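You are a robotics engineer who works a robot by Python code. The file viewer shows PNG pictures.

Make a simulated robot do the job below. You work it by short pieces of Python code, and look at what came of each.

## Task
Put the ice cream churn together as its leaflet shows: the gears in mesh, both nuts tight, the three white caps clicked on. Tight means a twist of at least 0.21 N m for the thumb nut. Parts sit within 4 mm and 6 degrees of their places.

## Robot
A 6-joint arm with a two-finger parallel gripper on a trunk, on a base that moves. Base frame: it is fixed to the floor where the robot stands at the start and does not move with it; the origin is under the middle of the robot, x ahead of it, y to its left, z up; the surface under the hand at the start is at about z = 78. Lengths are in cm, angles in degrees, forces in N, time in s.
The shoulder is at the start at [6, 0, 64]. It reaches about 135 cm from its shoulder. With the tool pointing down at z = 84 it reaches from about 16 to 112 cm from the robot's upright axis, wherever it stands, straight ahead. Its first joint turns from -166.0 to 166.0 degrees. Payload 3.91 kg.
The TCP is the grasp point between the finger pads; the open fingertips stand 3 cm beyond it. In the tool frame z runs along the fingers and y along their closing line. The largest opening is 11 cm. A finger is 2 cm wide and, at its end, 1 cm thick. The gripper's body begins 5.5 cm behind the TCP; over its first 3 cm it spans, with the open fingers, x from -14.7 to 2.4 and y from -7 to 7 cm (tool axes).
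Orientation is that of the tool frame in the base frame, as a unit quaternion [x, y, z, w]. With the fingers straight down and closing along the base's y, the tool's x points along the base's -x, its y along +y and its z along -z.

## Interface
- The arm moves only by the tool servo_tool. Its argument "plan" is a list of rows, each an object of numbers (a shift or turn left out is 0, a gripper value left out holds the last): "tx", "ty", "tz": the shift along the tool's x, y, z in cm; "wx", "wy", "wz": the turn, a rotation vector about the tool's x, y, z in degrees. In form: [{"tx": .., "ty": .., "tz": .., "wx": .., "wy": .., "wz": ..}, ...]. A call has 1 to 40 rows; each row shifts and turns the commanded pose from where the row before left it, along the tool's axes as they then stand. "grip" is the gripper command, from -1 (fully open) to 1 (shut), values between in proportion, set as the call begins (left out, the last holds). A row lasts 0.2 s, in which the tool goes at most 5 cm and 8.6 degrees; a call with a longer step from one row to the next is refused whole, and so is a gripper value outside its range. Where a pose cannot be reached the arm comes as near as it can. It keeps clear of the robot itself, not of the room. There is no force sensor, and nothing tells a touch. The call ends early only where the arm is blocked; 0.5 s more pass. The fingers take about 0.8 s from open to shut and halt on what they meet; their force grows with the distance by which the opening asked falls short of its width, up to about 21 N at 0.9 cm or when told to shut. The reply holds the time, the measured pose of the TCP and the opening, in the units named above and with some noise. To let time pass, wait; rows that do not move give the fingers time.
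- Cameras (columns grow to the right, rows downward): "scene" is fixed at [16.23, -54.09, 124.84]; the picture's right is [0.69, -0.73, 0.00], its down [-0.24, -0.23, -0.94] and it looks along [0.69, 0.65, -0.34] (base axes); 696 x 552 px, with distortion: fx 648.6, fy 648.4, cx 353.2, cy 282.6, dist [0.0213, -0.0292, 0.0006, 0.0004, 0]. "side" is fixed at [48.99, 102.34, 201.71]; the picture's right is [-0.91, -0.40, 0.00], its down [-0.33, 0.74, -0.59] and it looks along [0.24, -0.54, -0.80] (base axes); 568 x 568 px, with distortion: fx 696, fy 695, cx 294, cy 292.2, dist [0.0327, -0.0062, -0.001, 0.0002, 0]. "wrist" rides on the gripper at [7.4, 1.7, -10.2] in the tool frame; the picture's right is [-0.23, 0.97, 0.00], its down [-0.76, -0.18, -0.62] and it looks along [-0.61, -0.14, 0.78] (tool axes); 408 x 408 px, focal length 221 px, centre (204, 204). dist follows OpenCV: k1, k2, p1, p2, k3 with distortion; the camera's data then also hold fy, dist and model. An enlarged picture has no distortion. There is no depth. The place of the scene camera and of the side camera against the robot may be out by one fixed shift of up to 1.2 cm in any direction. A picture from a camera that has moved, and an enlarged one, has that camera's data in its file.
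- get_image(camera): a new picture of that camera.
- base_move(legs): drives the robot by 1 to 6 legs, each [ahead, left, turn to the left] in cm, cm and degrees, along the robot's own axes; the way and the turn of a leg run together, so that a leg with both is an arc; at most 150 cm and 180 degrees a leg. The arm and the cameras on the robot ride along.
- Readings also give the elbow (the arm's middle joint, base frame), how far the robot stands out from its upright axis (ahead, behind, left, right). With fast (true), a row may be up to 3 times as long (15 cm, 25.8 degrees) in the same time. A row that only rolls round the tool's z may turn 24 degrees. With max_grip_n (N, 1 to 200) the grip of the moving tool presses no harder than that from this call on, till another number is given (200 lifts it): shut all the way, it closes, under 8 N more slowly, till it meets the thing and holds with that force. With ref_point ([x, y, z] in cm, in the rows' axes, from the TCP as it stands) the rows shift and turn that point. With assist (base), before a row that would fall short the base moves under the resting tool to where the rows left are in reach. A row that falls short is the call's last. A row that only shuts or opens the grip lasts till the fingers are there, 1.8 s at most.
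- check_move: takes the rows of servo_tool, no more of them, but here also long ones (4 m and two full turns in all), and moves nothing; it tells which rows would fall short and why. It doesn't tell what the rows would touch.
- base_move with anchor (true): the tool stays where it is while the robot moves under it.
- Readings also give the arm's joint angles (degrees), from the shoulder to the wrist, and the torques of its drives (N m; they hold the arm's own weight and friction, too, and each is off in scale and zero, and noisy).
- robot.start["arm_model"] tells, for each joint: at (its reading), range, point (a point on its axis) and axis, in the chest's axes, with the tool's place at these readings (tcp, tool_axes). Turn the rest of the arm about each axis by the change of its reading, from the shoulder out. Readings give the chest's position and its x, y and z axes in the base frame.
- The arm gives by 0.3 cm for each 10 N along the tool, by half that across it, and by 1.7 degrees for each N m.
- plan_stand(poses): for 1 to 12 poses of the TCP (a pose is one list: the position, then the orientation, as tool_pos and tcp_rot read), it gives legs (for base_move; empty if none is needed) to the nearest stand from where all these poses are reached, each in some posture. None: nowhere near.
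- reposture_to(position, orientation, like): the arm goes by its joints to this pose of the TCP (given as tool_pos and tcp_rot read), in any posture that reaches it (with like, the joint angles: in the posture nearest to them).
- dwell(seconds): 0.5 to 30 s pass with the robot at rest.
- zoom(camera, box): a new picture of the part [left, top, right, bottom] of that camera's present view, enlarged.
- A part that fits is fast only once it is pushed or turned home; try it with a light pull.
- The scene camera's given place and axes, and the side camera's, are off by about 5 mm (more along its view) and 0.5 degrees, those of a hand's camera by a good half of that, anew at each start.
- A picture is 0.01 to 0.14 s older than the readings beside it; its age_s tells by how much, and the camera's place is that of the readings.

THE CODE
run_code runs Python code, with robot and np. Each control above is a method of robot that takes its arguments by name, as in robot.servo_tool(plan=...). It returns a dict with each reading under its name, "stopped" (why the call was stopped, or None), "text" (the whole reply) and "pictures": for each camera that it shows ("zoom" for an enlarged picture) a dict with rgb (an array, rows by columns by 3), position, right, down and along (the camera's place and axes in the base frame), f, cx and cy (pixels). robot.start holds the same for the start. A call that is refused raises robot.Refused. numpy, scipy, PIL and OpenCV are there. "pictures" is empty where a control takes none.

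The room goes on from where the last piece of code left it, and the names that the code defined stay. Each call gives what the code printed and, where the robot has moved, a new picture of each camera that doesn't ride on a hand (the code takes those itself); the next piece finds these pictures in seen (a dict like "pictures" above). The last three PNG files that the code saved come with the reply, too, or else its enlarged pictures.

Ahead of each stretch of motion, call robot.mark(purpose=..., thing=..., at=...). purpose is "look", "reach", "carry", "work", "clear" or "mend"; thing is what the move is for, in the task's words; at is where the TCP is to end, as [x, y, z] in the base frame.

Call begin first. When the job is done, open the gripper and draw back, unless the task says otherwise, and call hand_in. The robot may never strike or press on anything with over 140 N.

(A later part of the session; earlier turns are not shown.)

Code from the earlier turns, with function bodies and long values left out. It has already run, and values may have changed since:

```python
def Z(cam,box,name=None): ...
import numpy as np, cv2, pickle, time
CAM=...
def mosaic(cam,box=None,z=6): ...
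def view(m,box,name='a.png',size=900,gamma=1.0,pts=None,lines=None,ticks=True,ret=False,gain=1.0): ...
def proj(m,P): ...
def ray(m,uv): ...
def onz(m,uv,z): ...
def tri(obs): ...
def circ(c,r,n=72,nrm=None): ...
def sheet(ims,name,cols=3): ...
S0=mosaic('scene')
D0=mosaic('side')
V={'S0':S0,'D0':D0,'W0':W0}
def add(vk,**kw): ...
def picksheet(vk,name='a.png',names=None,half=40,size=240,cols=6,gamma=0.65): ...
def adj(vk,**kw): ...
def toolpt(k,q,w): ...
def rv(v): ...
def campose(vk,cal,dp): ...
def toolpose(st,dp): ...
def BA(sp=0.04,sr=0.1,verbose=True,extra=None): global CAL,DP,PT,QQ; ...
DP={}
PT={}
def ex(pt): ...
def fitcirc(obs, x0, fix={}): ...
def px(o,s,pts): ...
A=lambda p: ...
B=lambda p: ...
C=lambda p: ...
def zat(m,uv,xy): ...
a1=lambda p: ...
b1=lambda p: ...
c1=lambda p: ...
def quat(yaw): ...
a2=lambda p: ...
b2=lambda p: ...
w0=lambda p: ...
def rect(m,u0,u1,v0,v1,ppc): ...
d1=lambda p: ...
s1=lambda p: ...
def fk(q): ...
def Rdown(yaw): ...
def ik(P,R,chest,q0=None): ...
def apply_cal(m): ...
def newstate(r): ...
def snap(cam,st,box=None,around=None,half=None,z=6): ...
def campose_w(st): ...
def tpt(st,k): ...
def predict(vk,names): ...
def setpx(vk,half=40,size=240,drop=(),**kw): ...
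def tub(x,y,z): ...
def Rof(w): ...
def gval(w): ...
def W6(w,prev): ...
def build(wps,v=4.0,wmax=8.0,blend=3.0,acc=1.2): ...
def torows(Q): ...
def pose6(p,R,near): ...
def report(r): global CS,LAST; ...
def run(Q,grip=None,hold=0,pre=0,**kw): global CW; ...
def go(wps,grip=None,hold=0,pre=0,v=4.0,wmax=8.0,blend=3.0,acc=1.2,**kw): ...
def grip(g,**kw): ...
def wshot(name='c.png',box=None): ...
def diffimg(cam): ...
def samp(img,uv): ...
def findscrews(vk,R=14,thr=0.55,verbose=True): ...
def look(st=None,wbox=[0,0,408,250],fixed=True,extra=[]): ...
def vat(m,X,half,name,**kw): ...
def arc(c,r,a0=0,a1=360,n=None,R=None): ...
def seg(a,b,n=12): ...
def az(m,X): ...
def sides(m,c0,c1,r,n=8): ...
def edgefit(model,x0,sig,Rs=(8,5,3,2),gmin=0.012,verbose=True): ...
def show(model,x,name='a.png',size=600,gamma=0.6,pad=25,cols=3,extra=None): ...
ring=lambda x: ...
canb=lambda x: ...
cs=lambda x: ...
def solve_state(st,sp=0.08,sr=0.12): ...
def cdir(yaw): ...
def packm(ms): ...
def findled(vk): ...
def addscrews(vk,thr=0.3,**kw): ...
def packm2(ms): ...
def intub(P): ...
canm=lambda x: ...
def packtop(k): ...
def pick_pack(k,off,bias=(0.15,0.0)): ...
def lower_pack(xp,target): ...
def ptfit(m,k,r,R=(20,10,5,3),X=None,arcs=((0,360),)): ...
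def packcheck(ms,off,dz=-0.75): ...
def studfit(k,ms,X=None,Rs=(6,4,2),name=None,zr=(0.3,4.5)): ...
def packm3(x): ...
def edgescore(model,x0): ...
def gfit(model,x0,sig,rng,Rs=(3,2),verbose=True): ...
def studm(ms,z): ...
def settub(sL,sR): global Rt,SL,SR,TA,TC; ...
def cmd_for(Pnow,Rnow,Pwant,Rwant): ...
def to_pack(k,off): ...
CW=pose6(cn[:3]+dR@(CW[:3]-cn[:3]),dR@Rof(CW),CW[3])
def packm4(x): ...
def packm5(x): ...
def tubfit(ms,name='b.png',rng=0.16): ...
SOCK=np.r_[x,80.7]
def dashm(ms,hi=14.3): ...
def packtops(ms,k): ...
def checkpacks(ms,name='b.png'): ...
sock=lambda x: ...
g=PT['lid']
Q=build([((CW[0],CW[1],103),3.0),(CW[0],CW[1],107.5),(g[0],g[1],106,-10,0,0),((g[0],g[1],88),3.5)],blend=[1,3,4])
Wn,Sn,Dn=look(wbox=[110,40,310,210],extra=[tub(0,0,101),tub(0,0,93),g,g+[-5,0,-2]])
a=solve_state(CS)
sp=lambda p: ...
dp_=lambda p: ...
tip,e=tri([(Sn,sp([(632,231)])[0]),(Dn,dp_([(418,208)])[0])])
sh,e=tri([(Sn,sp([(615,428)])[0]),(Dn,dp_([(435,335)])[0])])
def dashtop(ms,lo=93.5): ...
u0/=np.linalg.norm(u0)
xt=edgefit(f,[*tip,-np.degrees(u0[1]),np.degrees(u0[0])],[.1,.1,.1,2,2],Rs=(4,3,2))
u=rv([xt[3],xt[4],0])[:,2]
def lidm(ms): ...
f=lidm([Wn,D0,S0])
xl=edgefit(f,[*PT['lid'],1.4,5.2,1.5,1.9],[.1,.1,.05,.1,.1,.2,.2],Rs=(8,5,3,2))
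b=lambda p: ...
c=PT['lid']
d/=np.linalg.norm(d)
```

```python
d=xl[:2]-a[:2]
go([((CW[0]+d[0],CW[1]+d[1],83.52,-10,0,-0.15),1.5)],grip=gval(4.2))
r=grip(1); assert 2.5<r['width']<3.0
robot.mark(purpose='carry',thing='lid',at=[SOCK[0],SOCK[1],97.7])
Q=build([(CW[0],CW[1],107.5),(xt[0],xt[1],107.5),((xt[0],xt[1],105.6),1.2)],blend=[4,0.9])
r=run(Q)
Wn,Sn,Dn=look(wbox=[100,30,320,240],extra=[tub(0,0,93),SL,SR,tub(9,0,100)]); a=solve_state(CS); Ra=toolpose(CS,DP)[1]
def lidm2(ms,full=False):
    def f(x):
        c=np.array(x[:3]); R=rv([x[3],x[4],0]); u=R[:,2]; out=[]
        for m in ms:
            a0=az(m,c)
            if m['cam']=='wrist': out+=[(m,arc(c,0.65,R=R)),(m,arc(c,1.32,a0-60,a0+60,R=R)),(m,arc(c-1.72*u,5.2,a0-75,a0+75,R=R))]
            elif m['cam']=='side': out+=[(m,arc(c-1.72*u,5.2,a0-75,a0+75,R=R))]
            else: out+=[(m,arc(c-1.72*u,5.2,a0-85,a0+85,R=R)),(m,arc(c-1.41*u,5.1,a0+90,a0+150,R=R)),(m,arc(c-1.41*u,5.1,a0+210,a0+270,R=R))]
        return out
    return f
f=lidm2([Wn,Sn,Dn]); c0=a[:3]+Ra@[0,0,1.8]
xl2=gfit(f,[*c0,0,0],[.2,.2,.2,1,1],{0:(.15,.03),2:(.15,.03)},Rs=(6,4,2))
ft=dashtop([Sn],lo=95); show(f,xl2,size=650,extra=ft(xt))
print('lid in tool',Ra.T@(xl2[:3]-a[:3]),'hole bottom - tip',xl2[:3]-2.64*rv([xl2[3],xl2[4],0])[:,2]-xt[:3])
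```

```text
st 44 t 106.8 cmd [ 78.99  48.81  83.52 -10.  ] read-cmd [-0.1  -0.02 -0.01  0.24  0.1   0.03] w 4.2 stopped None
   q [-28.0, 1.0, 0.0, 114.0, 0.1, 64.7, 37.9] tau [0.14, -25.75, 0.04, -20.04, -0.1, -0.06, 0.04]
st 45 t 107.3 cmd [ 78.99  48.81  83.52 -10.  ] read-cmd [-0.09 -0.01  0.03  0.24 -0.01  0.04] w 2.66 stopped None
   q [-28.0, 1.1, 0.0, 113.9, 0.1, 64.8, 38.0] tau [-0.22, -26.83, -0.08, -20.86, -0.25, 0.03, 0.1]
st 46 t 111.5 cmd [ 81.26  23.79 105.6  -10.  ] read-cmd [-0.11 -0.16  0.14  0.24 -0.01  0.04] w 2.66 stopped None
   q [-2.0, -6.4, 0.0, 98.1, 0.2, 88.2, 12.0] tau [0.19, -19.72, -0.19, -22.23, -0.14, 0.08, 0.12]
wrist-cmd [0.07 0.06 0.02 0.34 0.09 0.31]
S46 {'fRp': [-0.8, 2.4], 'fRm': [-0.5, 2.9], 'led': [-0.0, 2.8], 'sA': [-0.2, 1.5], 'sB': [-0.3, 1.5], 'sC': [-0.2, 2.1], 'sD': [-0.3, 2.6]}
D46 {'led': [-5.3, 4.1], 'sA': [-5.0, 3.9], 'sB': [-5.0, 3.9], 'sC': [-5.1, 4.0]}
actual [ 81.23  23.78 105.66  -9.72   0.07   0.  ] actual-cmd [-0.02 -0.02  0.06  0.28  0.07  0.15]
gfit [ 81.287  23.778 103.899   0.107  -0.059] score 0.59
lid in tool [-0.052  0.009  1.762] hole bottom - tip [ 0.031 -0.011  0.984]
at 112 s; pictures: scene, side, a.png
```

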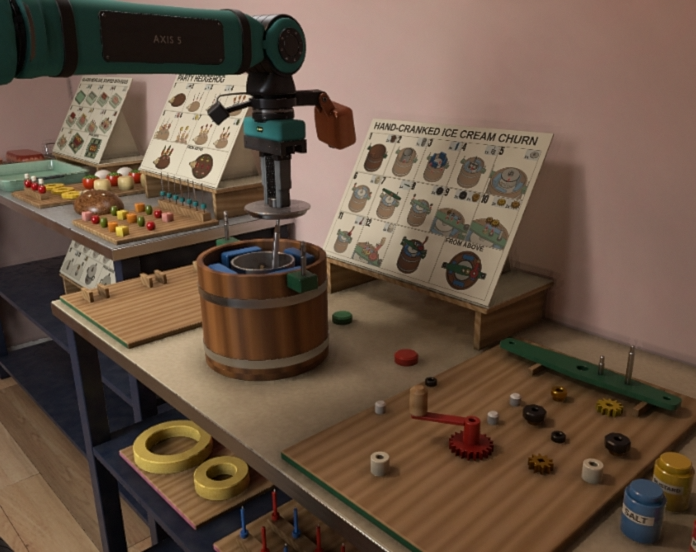

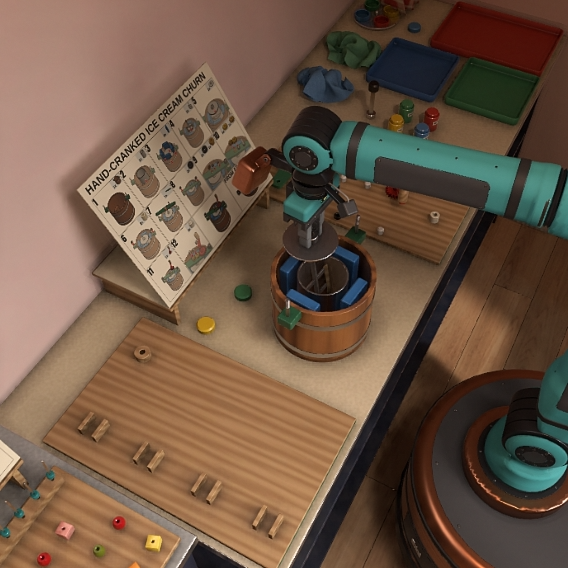

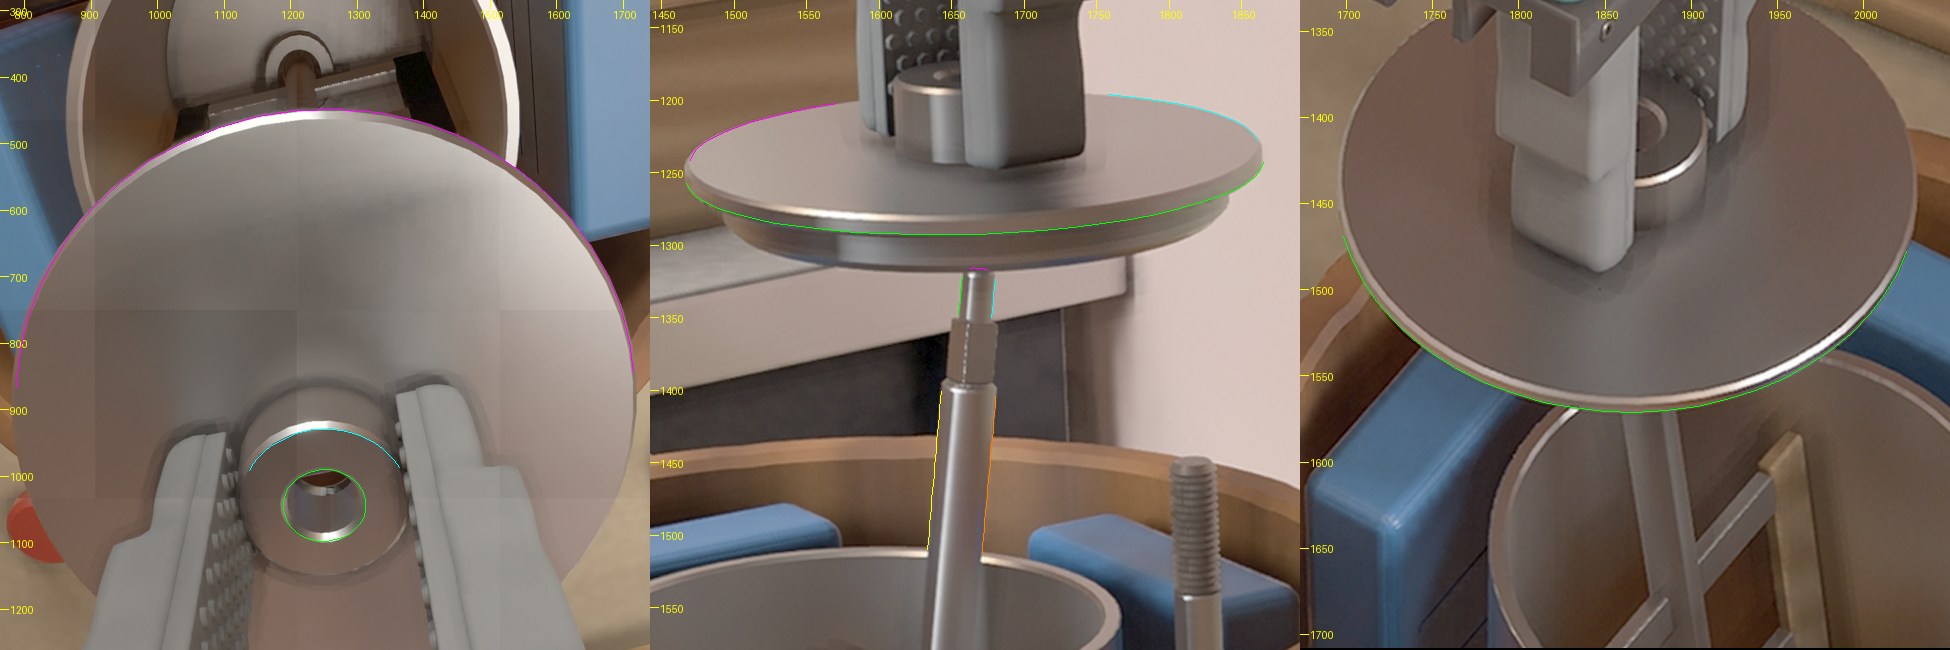

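```python
LIDT=Ra.T@(xl2[:3]-a[:3]); RLT=Ra.T@rv([xl2[3],xl2[4],0])
o=CW[:3]-xl2[:3]
P=lambda x,y,z: tuple(np.array([x,y,z])+o)
Q=build([(P(xt[0]-.03,xt[1],102.1),0.6),(P(xt[0]-.13,xt[1]+.03,101.0),0.5),(P(SOCK[0],SOCK[1],100.7),0.7),(P(SOCK[0],SOCK[1],97.15),0.9)],blend=[.3,.3,.3]); print(len(Q))
r=run(Q)
Wn,Sn,Dn=look(wbox=[100,30,320,240],extra=[tub(0,0,93),SL,SR,tub(9,0,95),tub(-9,0,95)]); a=solve_state(CS); Ra=toolpose(CS,DP)[1]
f=lidm2([Wn,Sn,Dn]); c0=a[:3]+Ra@LIDT
xl2=gfit(f,[*c0,0,0],[.2,.2,.2,1,1],{0:(.06,.03),2:(.06,.03)},Rs=(6,4,2))
cn=lambda x:[(Sn,arc([x[0],x[1],94.07],4.98,150,300))]+[(Sn,L) for L in sides(Sn,[x[0],x[1],94.0],[x[0],x[1],93.0],5.0)]+[(Dn,arc([x[0],x[1],94.07],4.98,80,170))]
xc=edgefit(cn,SOCK[:2],[.1,.1],Rs=(3,2))
show(f,xl2,size=650,extra=cn(xc)); print('lid in tool',Ra.T@(xl2[:3]-a[:3]),'lid-can',xl2[:2]-xc)
```

```text
15
st 47 t 114.7 cmd [ 78.19  24.43  98.85 -10.  ] read-cmd [ 0.   -0.05  0.07  0.24  0.    0.15] w 2.66 stopped None
   q [-2.8, -9.2, 0.0, 107.9, 0.2, 81.2, 12.8] tau [-0.48, -17.91, 0.62, -21.72, -0.07, -0.11, 0.15]
wrist-cmd [-0.02  0.08 -0.04  0.29  0.13  0.38]
S47 {'fRm': [0.3, 4.2], 'led': [0.7, 4.2], 'sA': [-0.1, 3.0], 'sB': [0.0, 3.0], 'sC': [0.3, 3.9], 'sD': [0.5, 4.1]}
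D47 {}
actual [78.19 24.4  98.82 -9.72  0.1   0.09] actual-cmd [ 0.   -0.04 -0.03  0.28  0.1   0.24]
gfit [78.223 24.389 97.069  0.216 -0.048] score 0.52
fit [78.171 24.356] used 58/58 med err 0.24
lid in tool [-0.041 -0.005  1.752] lid-can [0.053 0.033]
at 115 s; pictures: scene, side, a.png
```

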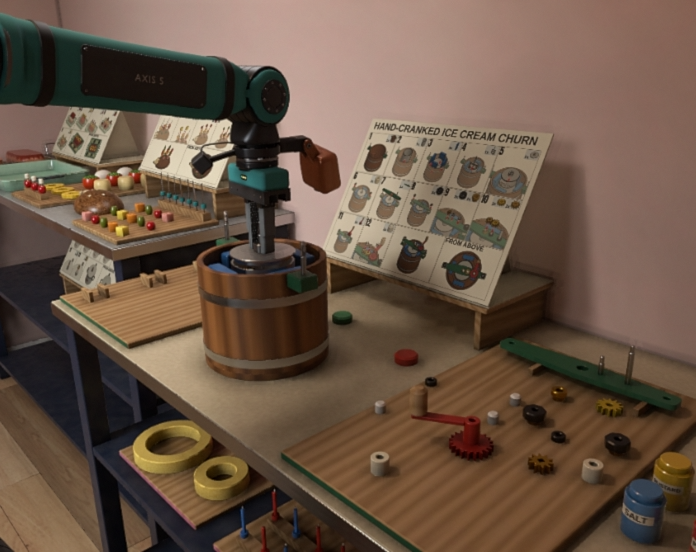

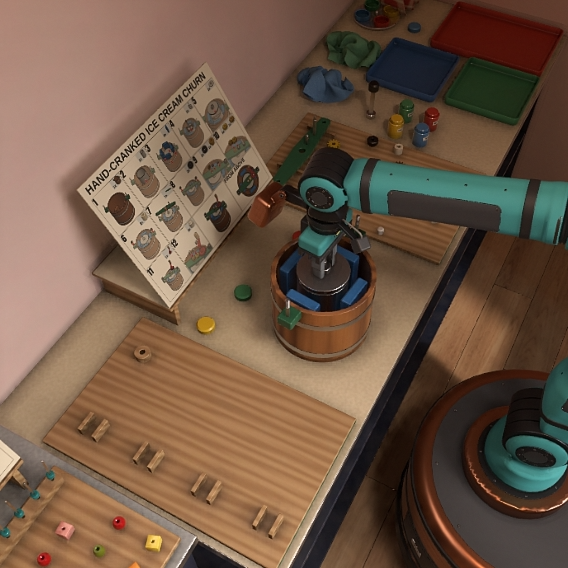

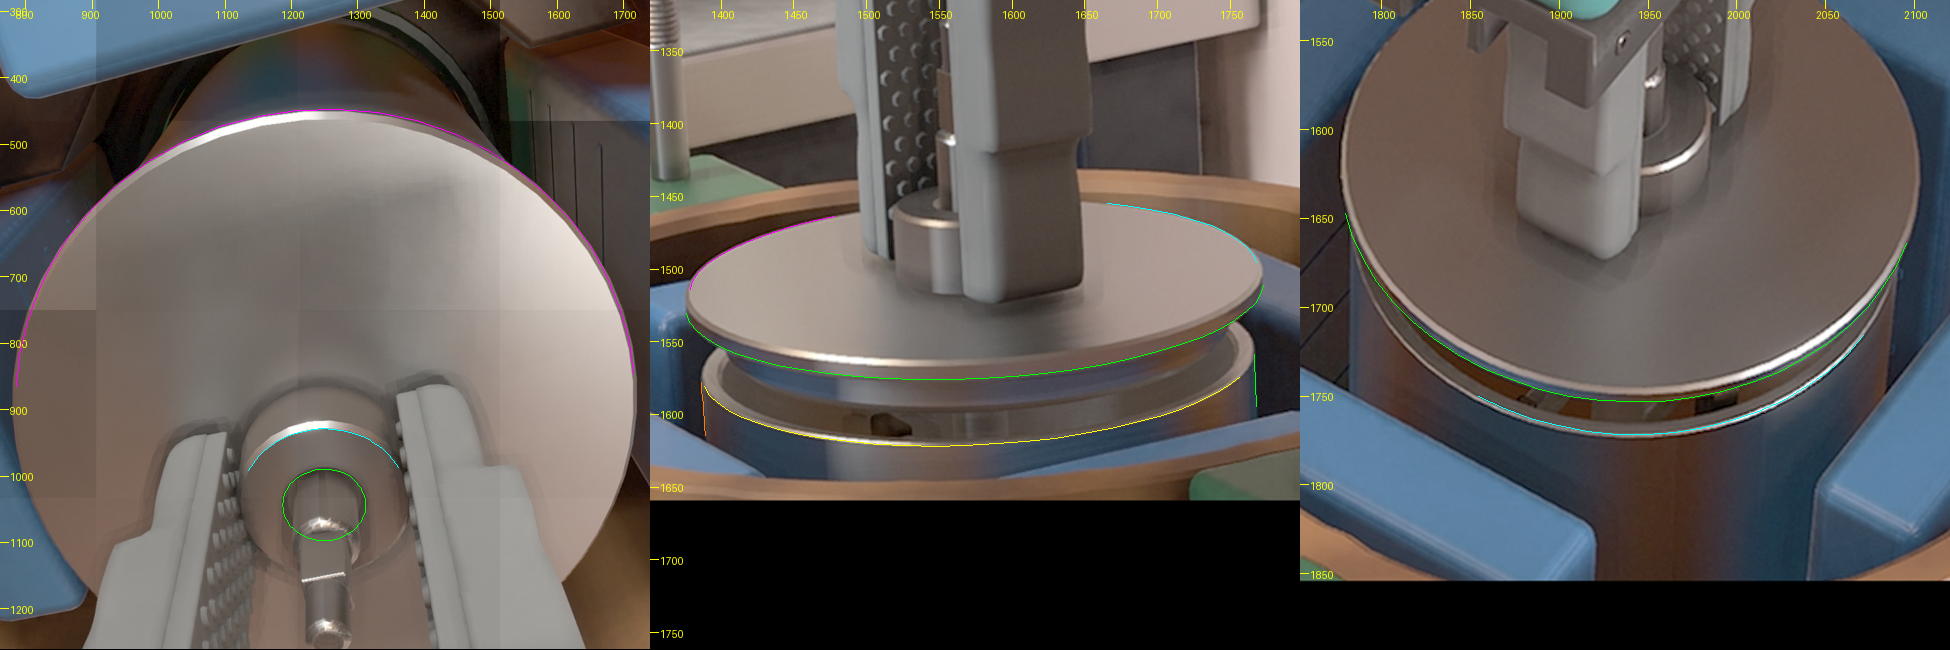

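```python
robot.mark(purpose='work',thing='lid',at=[78.17,24.4,97.6])
r=go([((CW[0]-0.03,CW[1]-0.02,CW[2]-1.21-0.4),0.45)],hold=1)
Wn,Sn,Dn=look(wbox=[100,30,320,240],extra=[tub(0,0,93),SL,SR,tub(9,0,95),tub(-9,0,95)]); a=solve_state(CS); Ra=toolpose(CS,DP)[1]
f=lidm2([Wn,Sn,Dn]); c0=a[:3]+Ra@LIDT
xl2=gfit(f,[*c0,0,0],[.2,.2,.2,1,1],{0:(.06,.03),2:(.15,.03)},Rs=(6,4,2))
show(f,xl2,size=650); print('lid in tool',Ra.T@(xl2[:3]-a[:3]))
```

```text
st 48 t 115.7 cmd [ 78.16  24.41  97.24 -10.  ] read-cmd [-0.05 -0.13  0.42  0.36 -0.01  0.04] w 2.66 stopped None
   q [-2.8, -9.1, 0.0, 109.0, 0.1, 79.9, 12.8] tau [0.69, -12.93, 0.61, -15.97, -0.26, 0.31, 0.11]
wrist-cmd [0.05 0.18 0.32 0.42 0.1  0.29]
S48 {'fRm': [0.2, -0.4], 'led': [1.0, -0.3], 'sA': [0.5, -1.5], 'sB': [0.4, -1.3], 'sC': [0.5, -1.2], 'sD': [0.6, -0.6]}
D48 {'led': [-4.4, 1.7]}
actual [78.19 24.39 97.65 -9.62  0.06  0.  ] actual-cmd [ 0.04 -0.02  0.41  0.38  0.06  0.15]
gfit [78.228 24.383 95.909  0.079 -0.07 ] score 0.48
lid in tool [-0.037 -0.004  1.739]
at 116 s; pictures: scene, side, a.png
```

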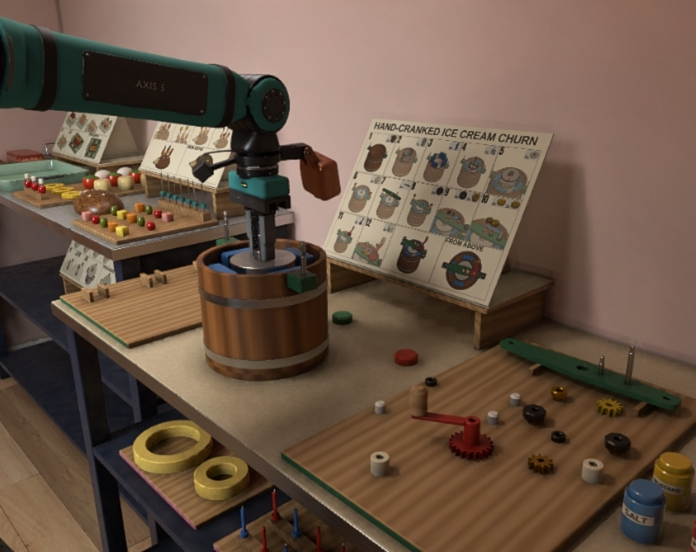

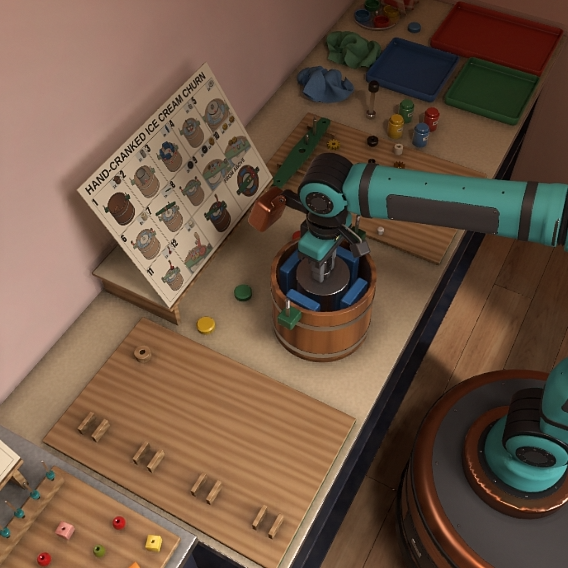

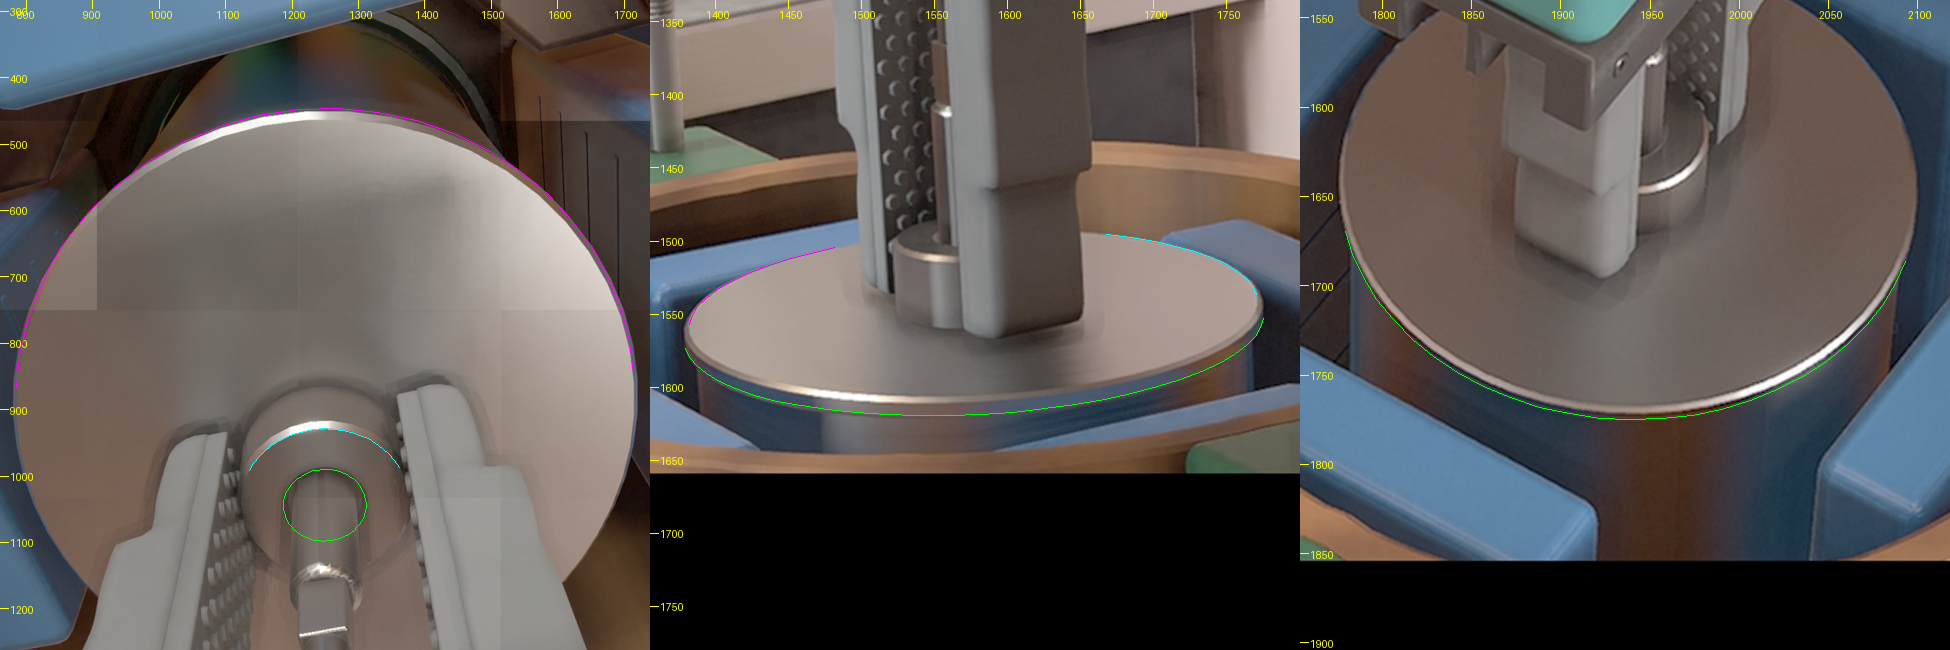

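```python
S_=snap('scene',CS,[330,320,696,552]); D_=snap('side',CS,[260,60,500,260])
ims=[]
for k in ['spA','spB','nut1','nut2','bush','wa1','wa2','gY','gS','cap1','cap2','cap3']:
    ims.append(vat(S_,PT[k]-[0,0,0.7],100,None,size=400,gamma=0.6,ret=True,pts=proj(S_,[PT[k]])))
sheet(ims,'a.png',4)
view(D_,[2050,380,2800,1000],'b.png',size=1000,gamma=0.7,ticks=2,pts=proj(D_,[PT[k] for k in PT]))
s2=lambda p:px((1600,1950),.5,p); d2=lambda p:px((1500,600),.8,p)
print('salt',tri([(S0,s2([(1135,486)])[0]),(D0,d2([(824,131)])[0])]))
print('mustard',onz(S0,s2([(1222,403)])[0],84.5))
print('pestle foot',onz(D0,d2([(578,75)])[0],79), 'top',zat(D0,d1([(108,308)])[0],onz(D0,d2([(578,75)])[0],79)[:2]))
```

```text
b.png origin 2050 380 scale 1.3333
salt (array([ 76.457, -37.331,  83.219]), [0.018, 0.018])
mustard [ 81.352 -38.348  84.5  ]
pestle foot [ 91.322 -41.265  79.   ] top (np.float64(89.14838468909855), 0.092)
at 116 s; pictures: a.png, b.png
```

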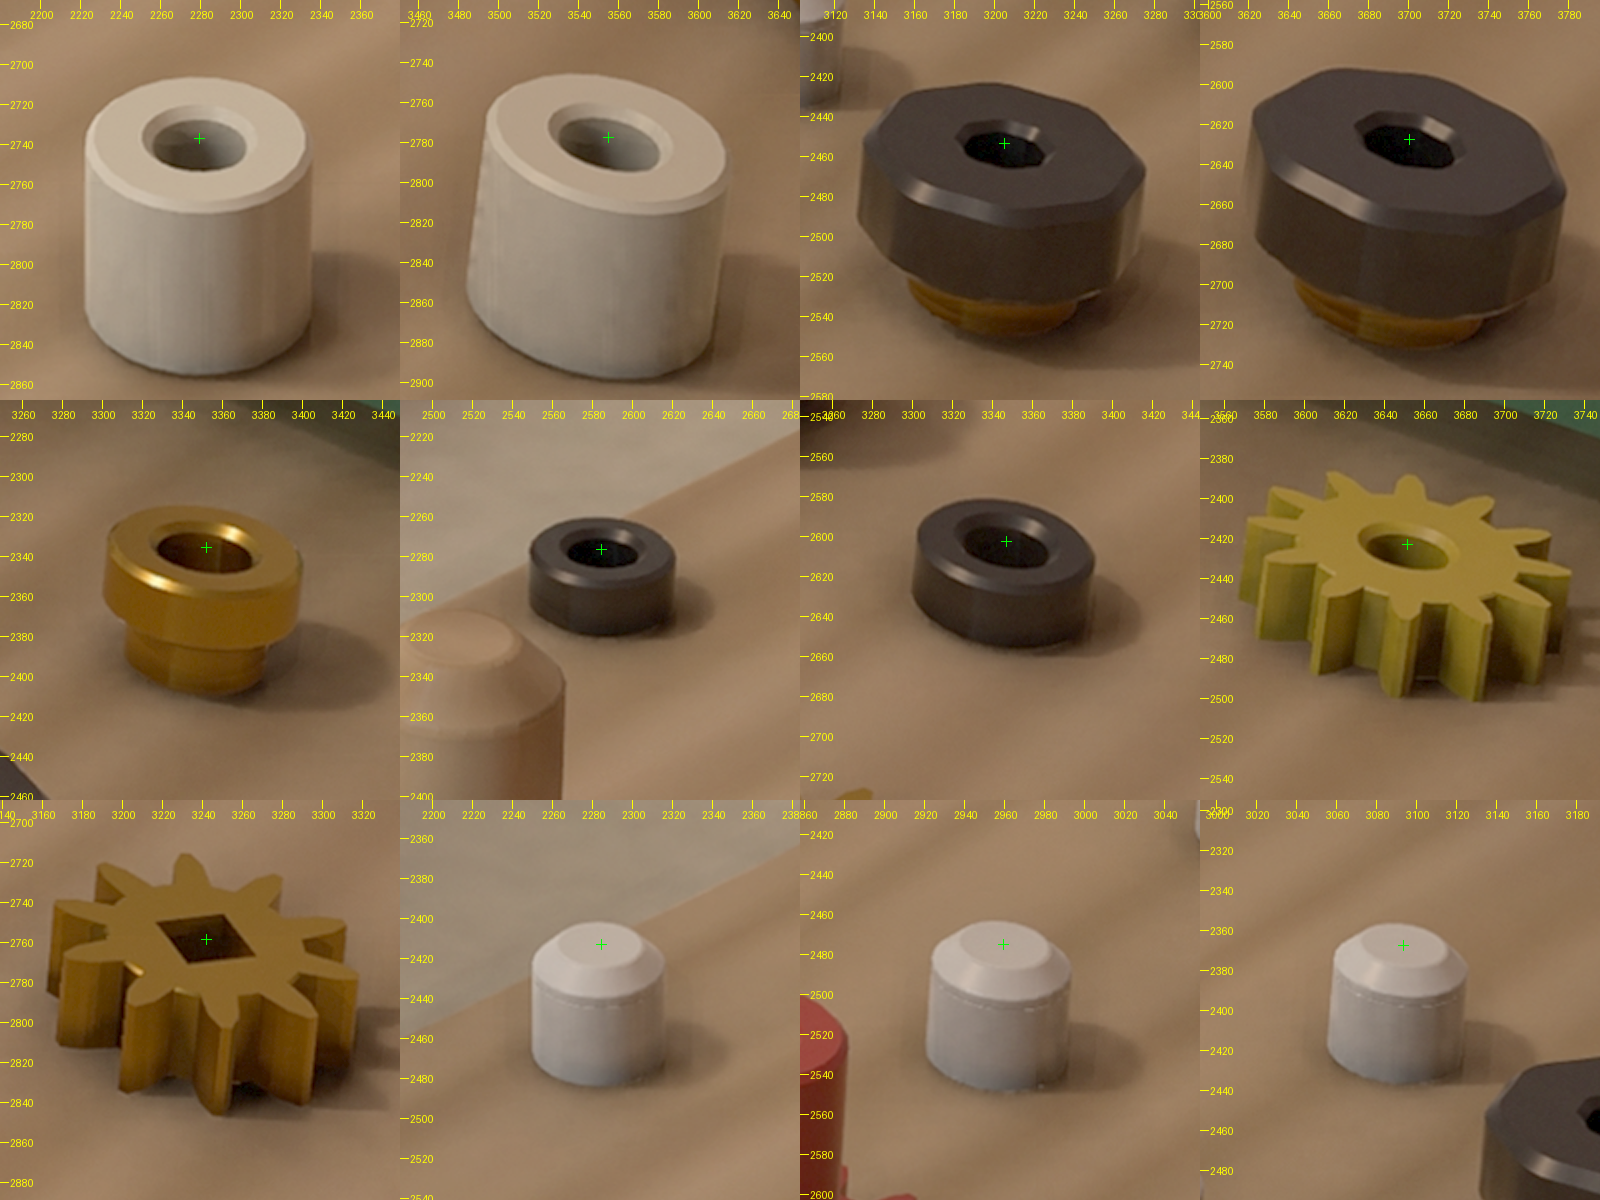

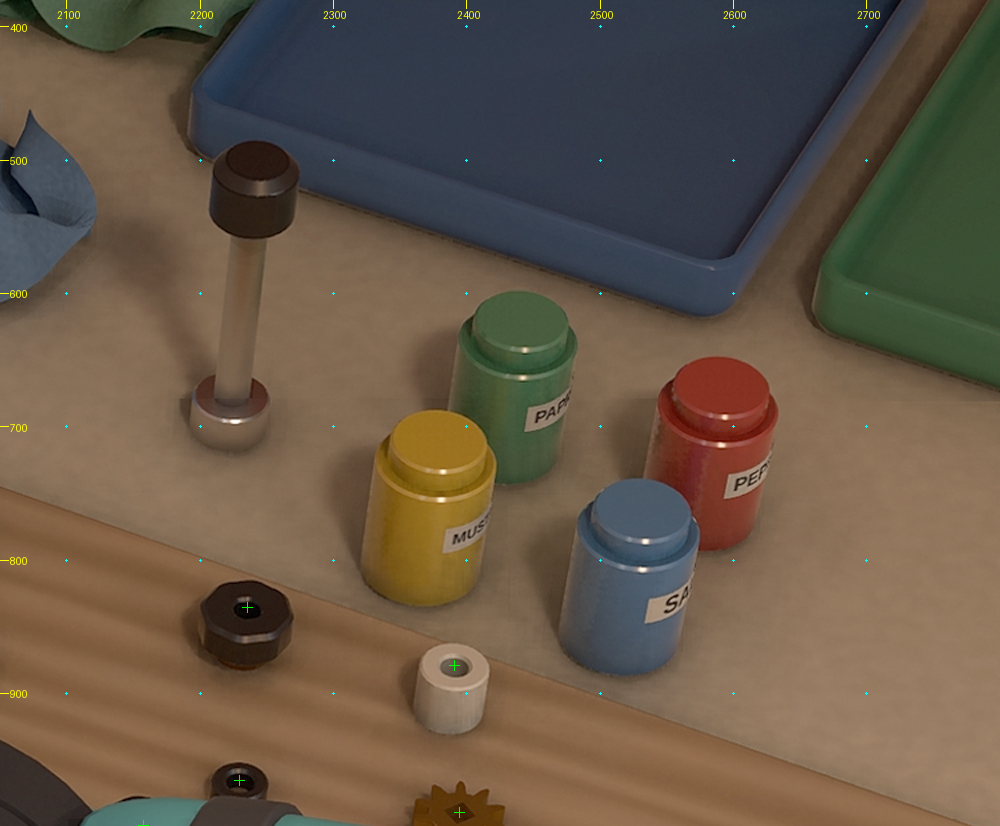

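```python
ZB=79.03
def ringdim(ms,c):
    def f(x):
        R,rt,rc=x[3:6]; c=np.array(x[:3]); out=[]
        for m in ms:
            a0=az(m,c); out+=[(m,arc(c,rc)),(m,arc(c,rt))]+[(m,L) for L in sides(m,c-[0,0,x[6]+.1],c-[0,0,x[7]-.1],R)]+[(m,arc(c-[0,0,x[7]-0.06],R-0.01,a0-70,a0+70))]
        return out
    return f
DIM={}; ims=[]
for k,x0 in dict(spA=(1.15,1.05,0.6,.1,2.0),spB=(1.15,1.05,0.6,.1,2.0),wa1=(.9,.8,.55,.1,.8),wa2=(.9,.8,.55,.1,.8),bush=(1.1,1.0,.65,.1,.8),cap1=(.75,.5,.5,.35,1.45),cap3=(.75,.5,.5,.35,1.45)).items():
    f=ringdim([S_,D0],PT[k]); x=edgefit(f,[*PT[k],*x0],[.05,.05,.03,.1,.1,.1,.01,.1],Rs=(5,3,2),verbose=False); print(k,x.round(3)); DIM[k]=x
    L=[proj(S_,P) for m,P in f(x) if m is S_]; ims.append(vat(S_,PT[k]-[0,0,0.6],85,None,size=400,gamma=0.6,ret=True,lines=L))
sheet(ims,'a.png',4)
```

```text
spA [ 64.814 -11.939  81.068   1.096   1.022   0.545   0.1     1.958]
spB [ 80.031 -30.536  81.069   1.096   1.018   0.55    0.1     1.955]
wa1 [85.696 -3.703 79.909  0.876  0.817  0.527  0.1    0.815]
wa2 [ 84.721 -24.091  79.912   0.875   0.814   0.524   0.1     0.81 ]
bush [ 94.081 -19.448  80.663   1.083   1.012   0.628   0.1     0.798]
cap1 [74.94  -3.275 80.509  0.745  0.495  0.495  0.35   1.435]
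cap3 [ 88.993 -15.661  80.51    0.745   0.496   0.496   0.35    1.441]
at 116 s; pictures: a.png
```

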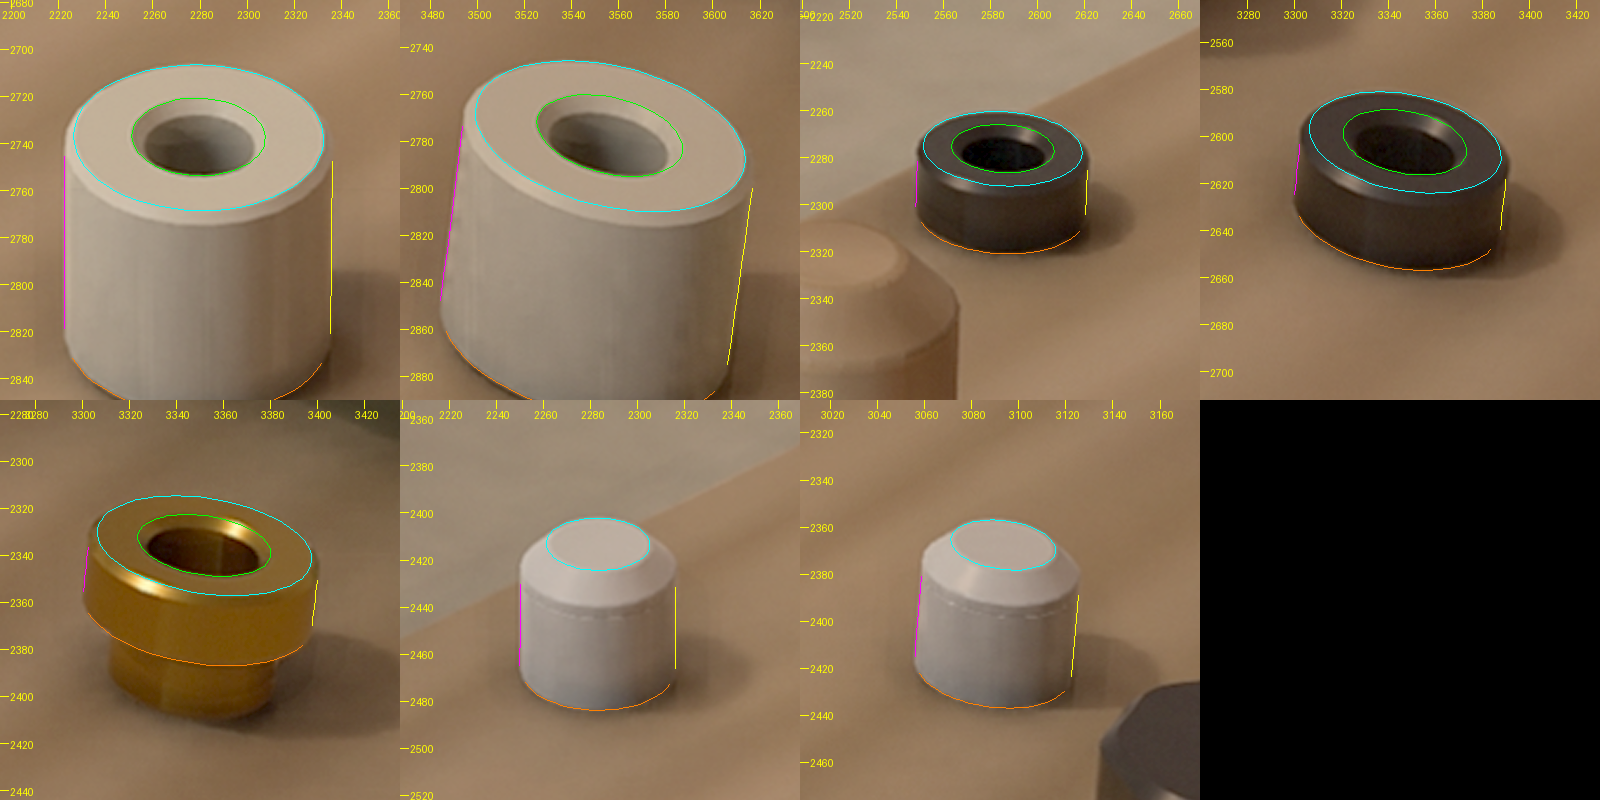

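```python
pp_src=r'''
KIND={'sp':dict(R=1.098,rt=1.02,rc=0.548,h=2.0,ch=0.1),'wa':dict(R=0.875,rt=0.815,rc=0.525,h=0.84,ch=0.1),'bush':dict(R=1.085,rt=1.012,rc=0.628,h=0.83,ch=0.1),'cap':dict(R=0.746,rt=0.495,rc=None,h=1.45,ch=0.35)}
def ringm(ms,kind,held=False,tilt=False):
    K=KIND[kind]
    def f(x):
        c=np.array(x[:3]); Rr=rv([x[3],x[4],0]) if tilt else np.eye(3); u=Rr[:,2]; out=[]
        for m in ms:
            a0=az(m,c); w=m['cam']=='wrist'
            if K['rc'] and (w or not held): out+=[(m,arc(c,K['rc'],R=Rr))]
            if w or not held: out+=[(m,arc(c,K['rt'],R=Rr))]
            if not(w and held): out+=[(m,L) for L in sides(m,c-u*(K['ch']+.05),c-u*(K['h']-.1),K['R'])]
            out+=[(m,arc(c-u*(K['h']-0.08),K['R']-0.01,a0-60,a0+60,R=Rr))]
        return out
    return f
def wbox_for(st,P,half):
    p,R=campose_w(st); c=CAM['wrist']; q=proj(dict(pos=p,R=R,F=c['F'],CX=c['CX'],CY=c['CY']),np.atleast_2d(P))/6
    return [max(0,q[:,0].min()-half),max(0,q[:,1].min()-half),min(408,q[:,0].max()+half),min(408,q[:,1].max()+half)]
def look2(P,half=30,extra=[]):
    global Wn,Sn,Dn,a,Ra
    Wn,Sn,Dn=look(wbox=wbox_for(CS,P,half),extra=list(np.atleast_2d(P))+list(extra)); a=solve_state(CS); Ra=toolpose(CS,DP)[1]
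def checked(Q):
    txt=robot.check_move(plan=torows(Q))['text']; assert 'every row' in txt,txt; return Q
def to_board(g,yaw,zpre,zs=106.5,opening=None,first=2.5):
    w=[((CW[0],CW[1],min(CW[2]+3,zs-1)),first),(CW[0],CW[1],zs),(g[0],g[1],zs-3,yaw,0,0),((g[0],g[1],zpre),3.0)]
    return run(checked(build(w,blend=[.5,2.0,9],v=4.5,wmax=8.2)),grip=None if opening is None else gval(opening))
def to_tub(t,yaw,zpre,zs=107.5,tilt=(0,0)):
    w=[((CW[0],CW[1],CW[2]+2),2.5),(CW[0],CW[1],zs),(t[0],t[1],zs,yaw,*tilt),((t[0],t[1],zpre),1.2)]
    return run(checked(build(w,blend=[.5,9,min(2,(zs-zpre)/2)],v=4.5,wmax=8.2)))
def findring(k,kind,name='a.png'):
    look2(PT[k]); f=ringm([Wn,Sn],kind)
    x=gfit(f,DIM[k][:3] if k in DIM else PT[k],[.2,.2,.05],{0:(.21,.03),1:(.21,.03)},Rs=(5,3,2)); show(f,x,name,size=550); print('vs start',x-PT[k]); return x
'''
open('pp.py','w').write(pp_src); exec(pp_src)
robot.mark(purpose='clear',thing='lid',at=[CW[0],CW[1],106.5])
go([((CW[0],CW[1],CW[2]+0.38),0.5)])
grip(gval(4.2))
g=PT['spA']
robot.mark(purpose='reach',thing='spacer',at=[g[0],g[1],82.6])
to_board(g,-42,85.8)
xs=findring('spA','sp')
```

```text
st 49 t 116.3 cmd [ 78.16  24.41  97.62 -10.  ] read-cmd [ 0.   -0.13  0.03  0.36  0.11  0.14] w 2.66 stopped None
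   q [-2.8, -9.0, 0.0, 109.0, 0.2, 80.0, 12.7] tau [1.3, -15.01, 0.25, -18.74, -0.3, -0.51, 0.07]
st 50 t 116.9 cmd [ 78.16  24.41  97.62 -10.  ] read-cmd [ 0.09 -0.12 -0.05  0.24  0.    0.15] w 4.23 stopped None
   q [-2.7, -9.0, 0.0, 109.1, 0.2, 79.9, 12.7] tau [0.12, -16.89, 0.49, -20.25, -0.29, -0.11, 0.1]
st 51 t 121.6 cmd [ 64.83 -11.94  85.8  -42.  ] read-cmd [ 0.08 -0.06  0.09  0.42  0.16  0.43] w 4.24 stopped None
   q [42.8, -7.0, 0.0, 119.7, 0.0, 67.5, -0.9] tau [-0.29, -18.43, 0.01, -20.16, -0.04, -0.04, 0.05]
wrist-cmd [ 0.06  0.07 -0.06  0.5   0.28  0.36]
S51 {'fRp': [-2.7, 5.7], 'fRm': [-2.9, 6.0]}
D51 {}
actual [ 64.87 -11.96  85.79 -41.55   0.22   0.4 ] actual-cmd [ 0.04 -0.03 -0.01  0.45  0.22  0.4 ]
Traceback (most recent call last):
  File "code64", line 41, in <module>
    xs=findring('spA','sp')
ValueError: operands could not be broadcast together with shapes (20,2) (21,2)
at 122 s; pictures: scene, side, 933_zoom.png, 934_zoom.png, 935_zoom.png
```

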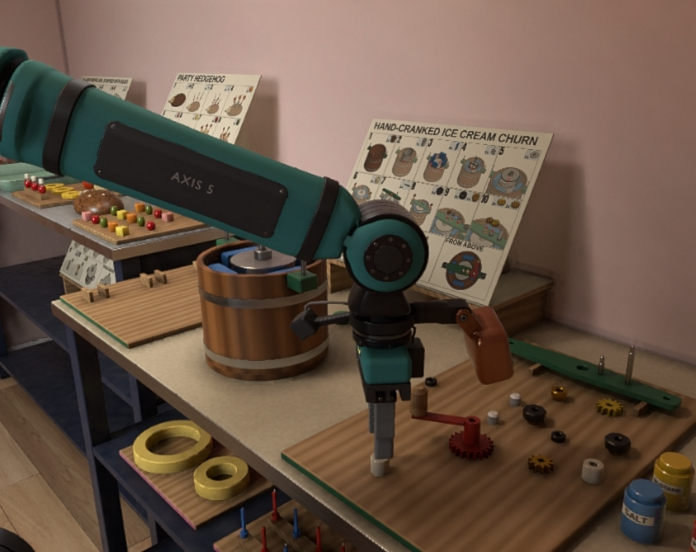

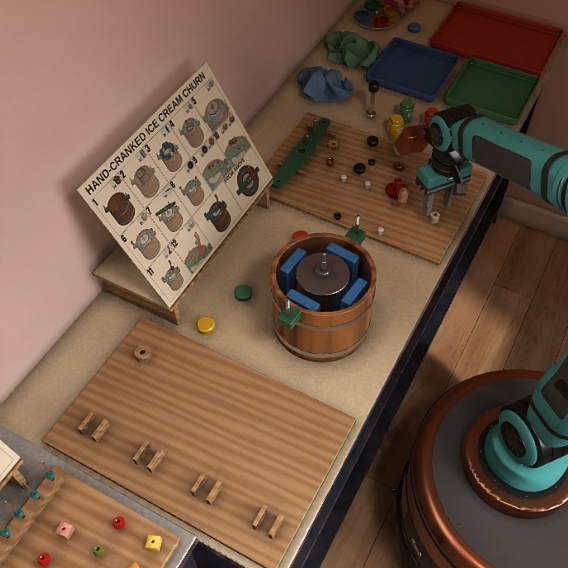

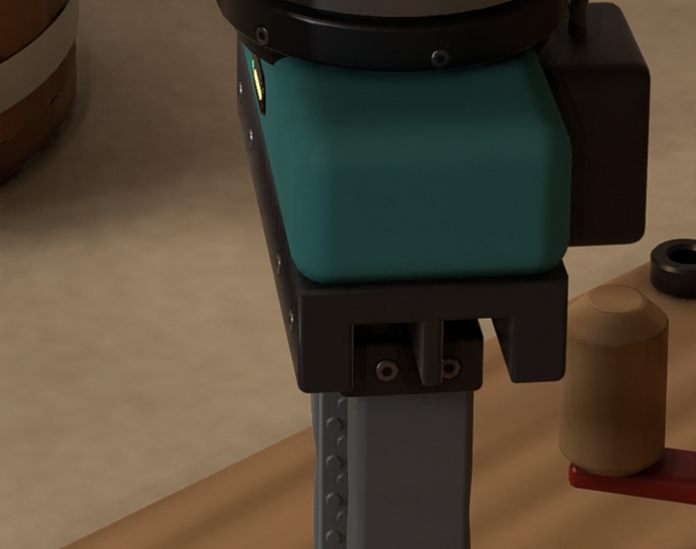

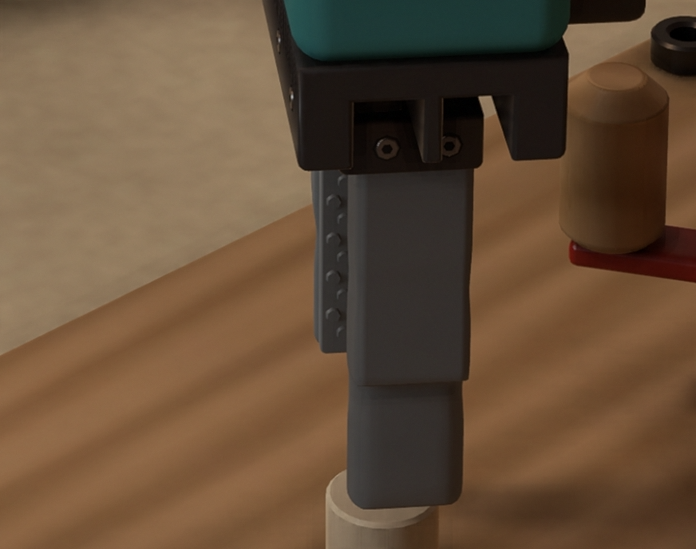

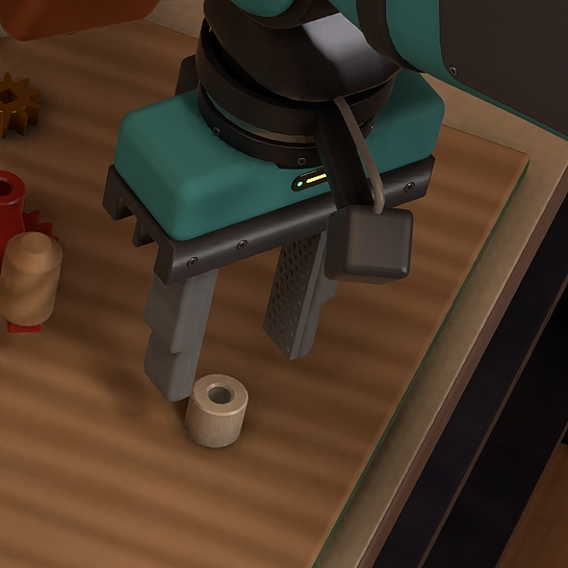

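```python
def arc(c,r,a0=0,a1=360,n=None,R=None):
    n=n or max(8,int(round(abs(a1-a0)/6+0.01))); a=np.radians(np.linspace(a0,a1,n+1)); P=np.stack([r*np.cos(a),r*np.sin(a),0*a],1)
    if R is not None: P=P@R.T
    return np.asarray(c,float)+P
def findled(vk):
    m=V[vk]; st=m['st']; p,Rr=toolpose(st,DP); X=tpt(st,'led'); d=m['pos']-X; d/=np.linalg.norm(d)
    if d@Rr[:,0]<0.25: return None
    c=proj(m,X); x0,y0=int(c[0])-14,int(c[1])-14; a=m['rgb'][y0:y0+28,x0:x0+28].astype(float)
    if a.shape[:2]!=(28,28): return None
    g=np.where((a[...,1]-a[...,0]>10)&(a[...,2]>0.7*a[...,1]),a[...,1],0)
    if g.max()<190: return None
    k=(g>0.85*g.max()).astype(np.uint8); n,lab,stt,cen=cv2.connectedComponentsWithStats(k)
    ok=[i for i in range(1,n) if 5<stt[i,4]<140]
    if not ok: return None
    i=max(ok,key=lambda i:stt[i,4]); return cen[i]+[x0+.5,y0+.5]
addscrews(Dn['key']); a=solve_state(CS)
f=ringm([Wn,Dn],'sp'); xs=gfit(f,DIM['spA'][:3],[.2,.2,.05],{0:(.21,.03),1:(.21,.03)},Rs=(5,3,2)); show(f,xs,'b.png',size=500)
def descend_grip(x,ztcp,opening,wlo,whi,yaw=None,v=1.2,**kw):
    """go down so that the TCP comes to (x, ztcp), upright, and shut"""
    global GR
    yw=CW[3] if yaw is None else CW[3]+(yaw-a[3])
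    w=(CW[0]+x[0]-a[0],CW[1]+x[1]-a[1],CW[2]+ztcp-a[2],yw,CW[4]-a[4],CW[5]-a[5])
    go([((w[0],w[1],CW[2]-0.6*(CW[2]-w[2]),*w[3:]),v),(w,v)],grip=gval(opening),blend=.5)
    r=grip(1,**kw); assert wlo<r['width']<whi, r['width']
    return r
descend_grip(xs,82.65,3.8,1.9,2.4)
robot.mark(purpose='carry',thing='spacer',at=[SR[0],SR[1],98.6])
to_tub(SR,-10,103.85,tilt=(-.1,-.2))
def heldring(kind,c_tool,ms,name='a.png',extra=None):
    f=ringm(ms,kind,held=True,tilt=True); c0=a[:3]+Ra@np.array(c_tool)
    x=gfit(f,[*c0,a[4],a[5]],[.2,.2,.15,.7,.7],{0:(.15,.03),2:(.15,.03)},Rs=(5,3,2)); show(f,x,name,size=550,extra=extra,pad=40)
    print('in tool',Ra.T@(x[:3]-a[:3])); return x
look2([a_:=SR+[0,0,2.4],SR-[0,0,3]],extra=[SL,SL-[0,0,5]])
settub(*tubfit([[Sn,Dn],[Sn]],'c.png',rng=0.08))
xh=heldring('sp',[0,0,1.58],[Wn,Sn],extra=studm([Sn],SR[2])(SR[:2])); print('bottom - stud top',xh[:3]-2*rv([xh[3],xh[4],0])[:,2]-SR)
```

```text
D51 {'led': [0.4, -0.2]}
actual [ 64.86 -11.97  85.79 -41.55   0.22   0.39] actual-cmd [ 0.03 -0.04 -0.01  0.45  0.22  0.39]
gfit [ 64.79  -11.94   81.066] score 0.65
st 52 t 123.0 cmd [ 64.76 -11.9   82.66 -42.  ] read-cmd [ 0.09 -0.01 -0.05 -0.09  0.07  0.33] w 3.84 stopped None
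   q [42.8, -6.2, 0.0, 122.3, 0.0, 63.6, -0.4] tau [-0.69, -19.07, 0.28, -19.98, 0.03, -0.18, 0.08]
st 53 t 123.5 cmd [ 64.76 -11.9   82.66 -42.  ] read-cmd [ 0.09 -0.01 -0.07 -0.09 -0.27  0.09] w 1.99 stopped None
   q [42.8, -6.3, 0.0, 122.5, 0.0, 63.2, -0.3] tau [0.12, -18.24, 0.42, -19.51, -0.12, -0.06, 0.11]
st 54 t 127.7 cmd [ 75.99  12.36 103.85 -10.  ] read-cmd [0.12 0.05 0.03 0.02 0.09 0.09] w 1.99 stopped None
   q [11.2, -10.5, 0.0, 103.8, 0.1, 86.5, -1.0] tau [-0.56, -15.54, 0.53, -21.06, -0.18, -0.09, 0.02]
wrist-cmd [ 0.24  0.24 -0.01  0.14  0.11  0.22]
S54 {'fRm': [2.1, 1.1], 'led': [1.3, 0.9], 'sA': [0.9, 0.1], 'sB': [1.0, 0.2], 'sC': [1.4, 0.9], 'sD': [1.6, 0.7]}
D54 {'led': [-1.6, 1.0], 'sA': [-1.3, 1.1], 'sB': [-1.2, 0.3]}
actual [ 76.15  12.43 103.85  -9.9    0.02  -0.07] actual-cmd [0.16 0.06 0.   0.1  0.12 0.13]
gfit [ 78.126  24.377 -10.058] score 0.66
tub [78.126 24.377 99.889] -10.057528860514566 24.4
gfit [ 76.195  12.422 102.263  -0.134   0.064] score 0.56
in tool [-0.042  0.     1.592]
bottom - stud top [0.198 0.053 0.374]
at 128 s; pictures: scene, side, b.png, c.png, a.png
```

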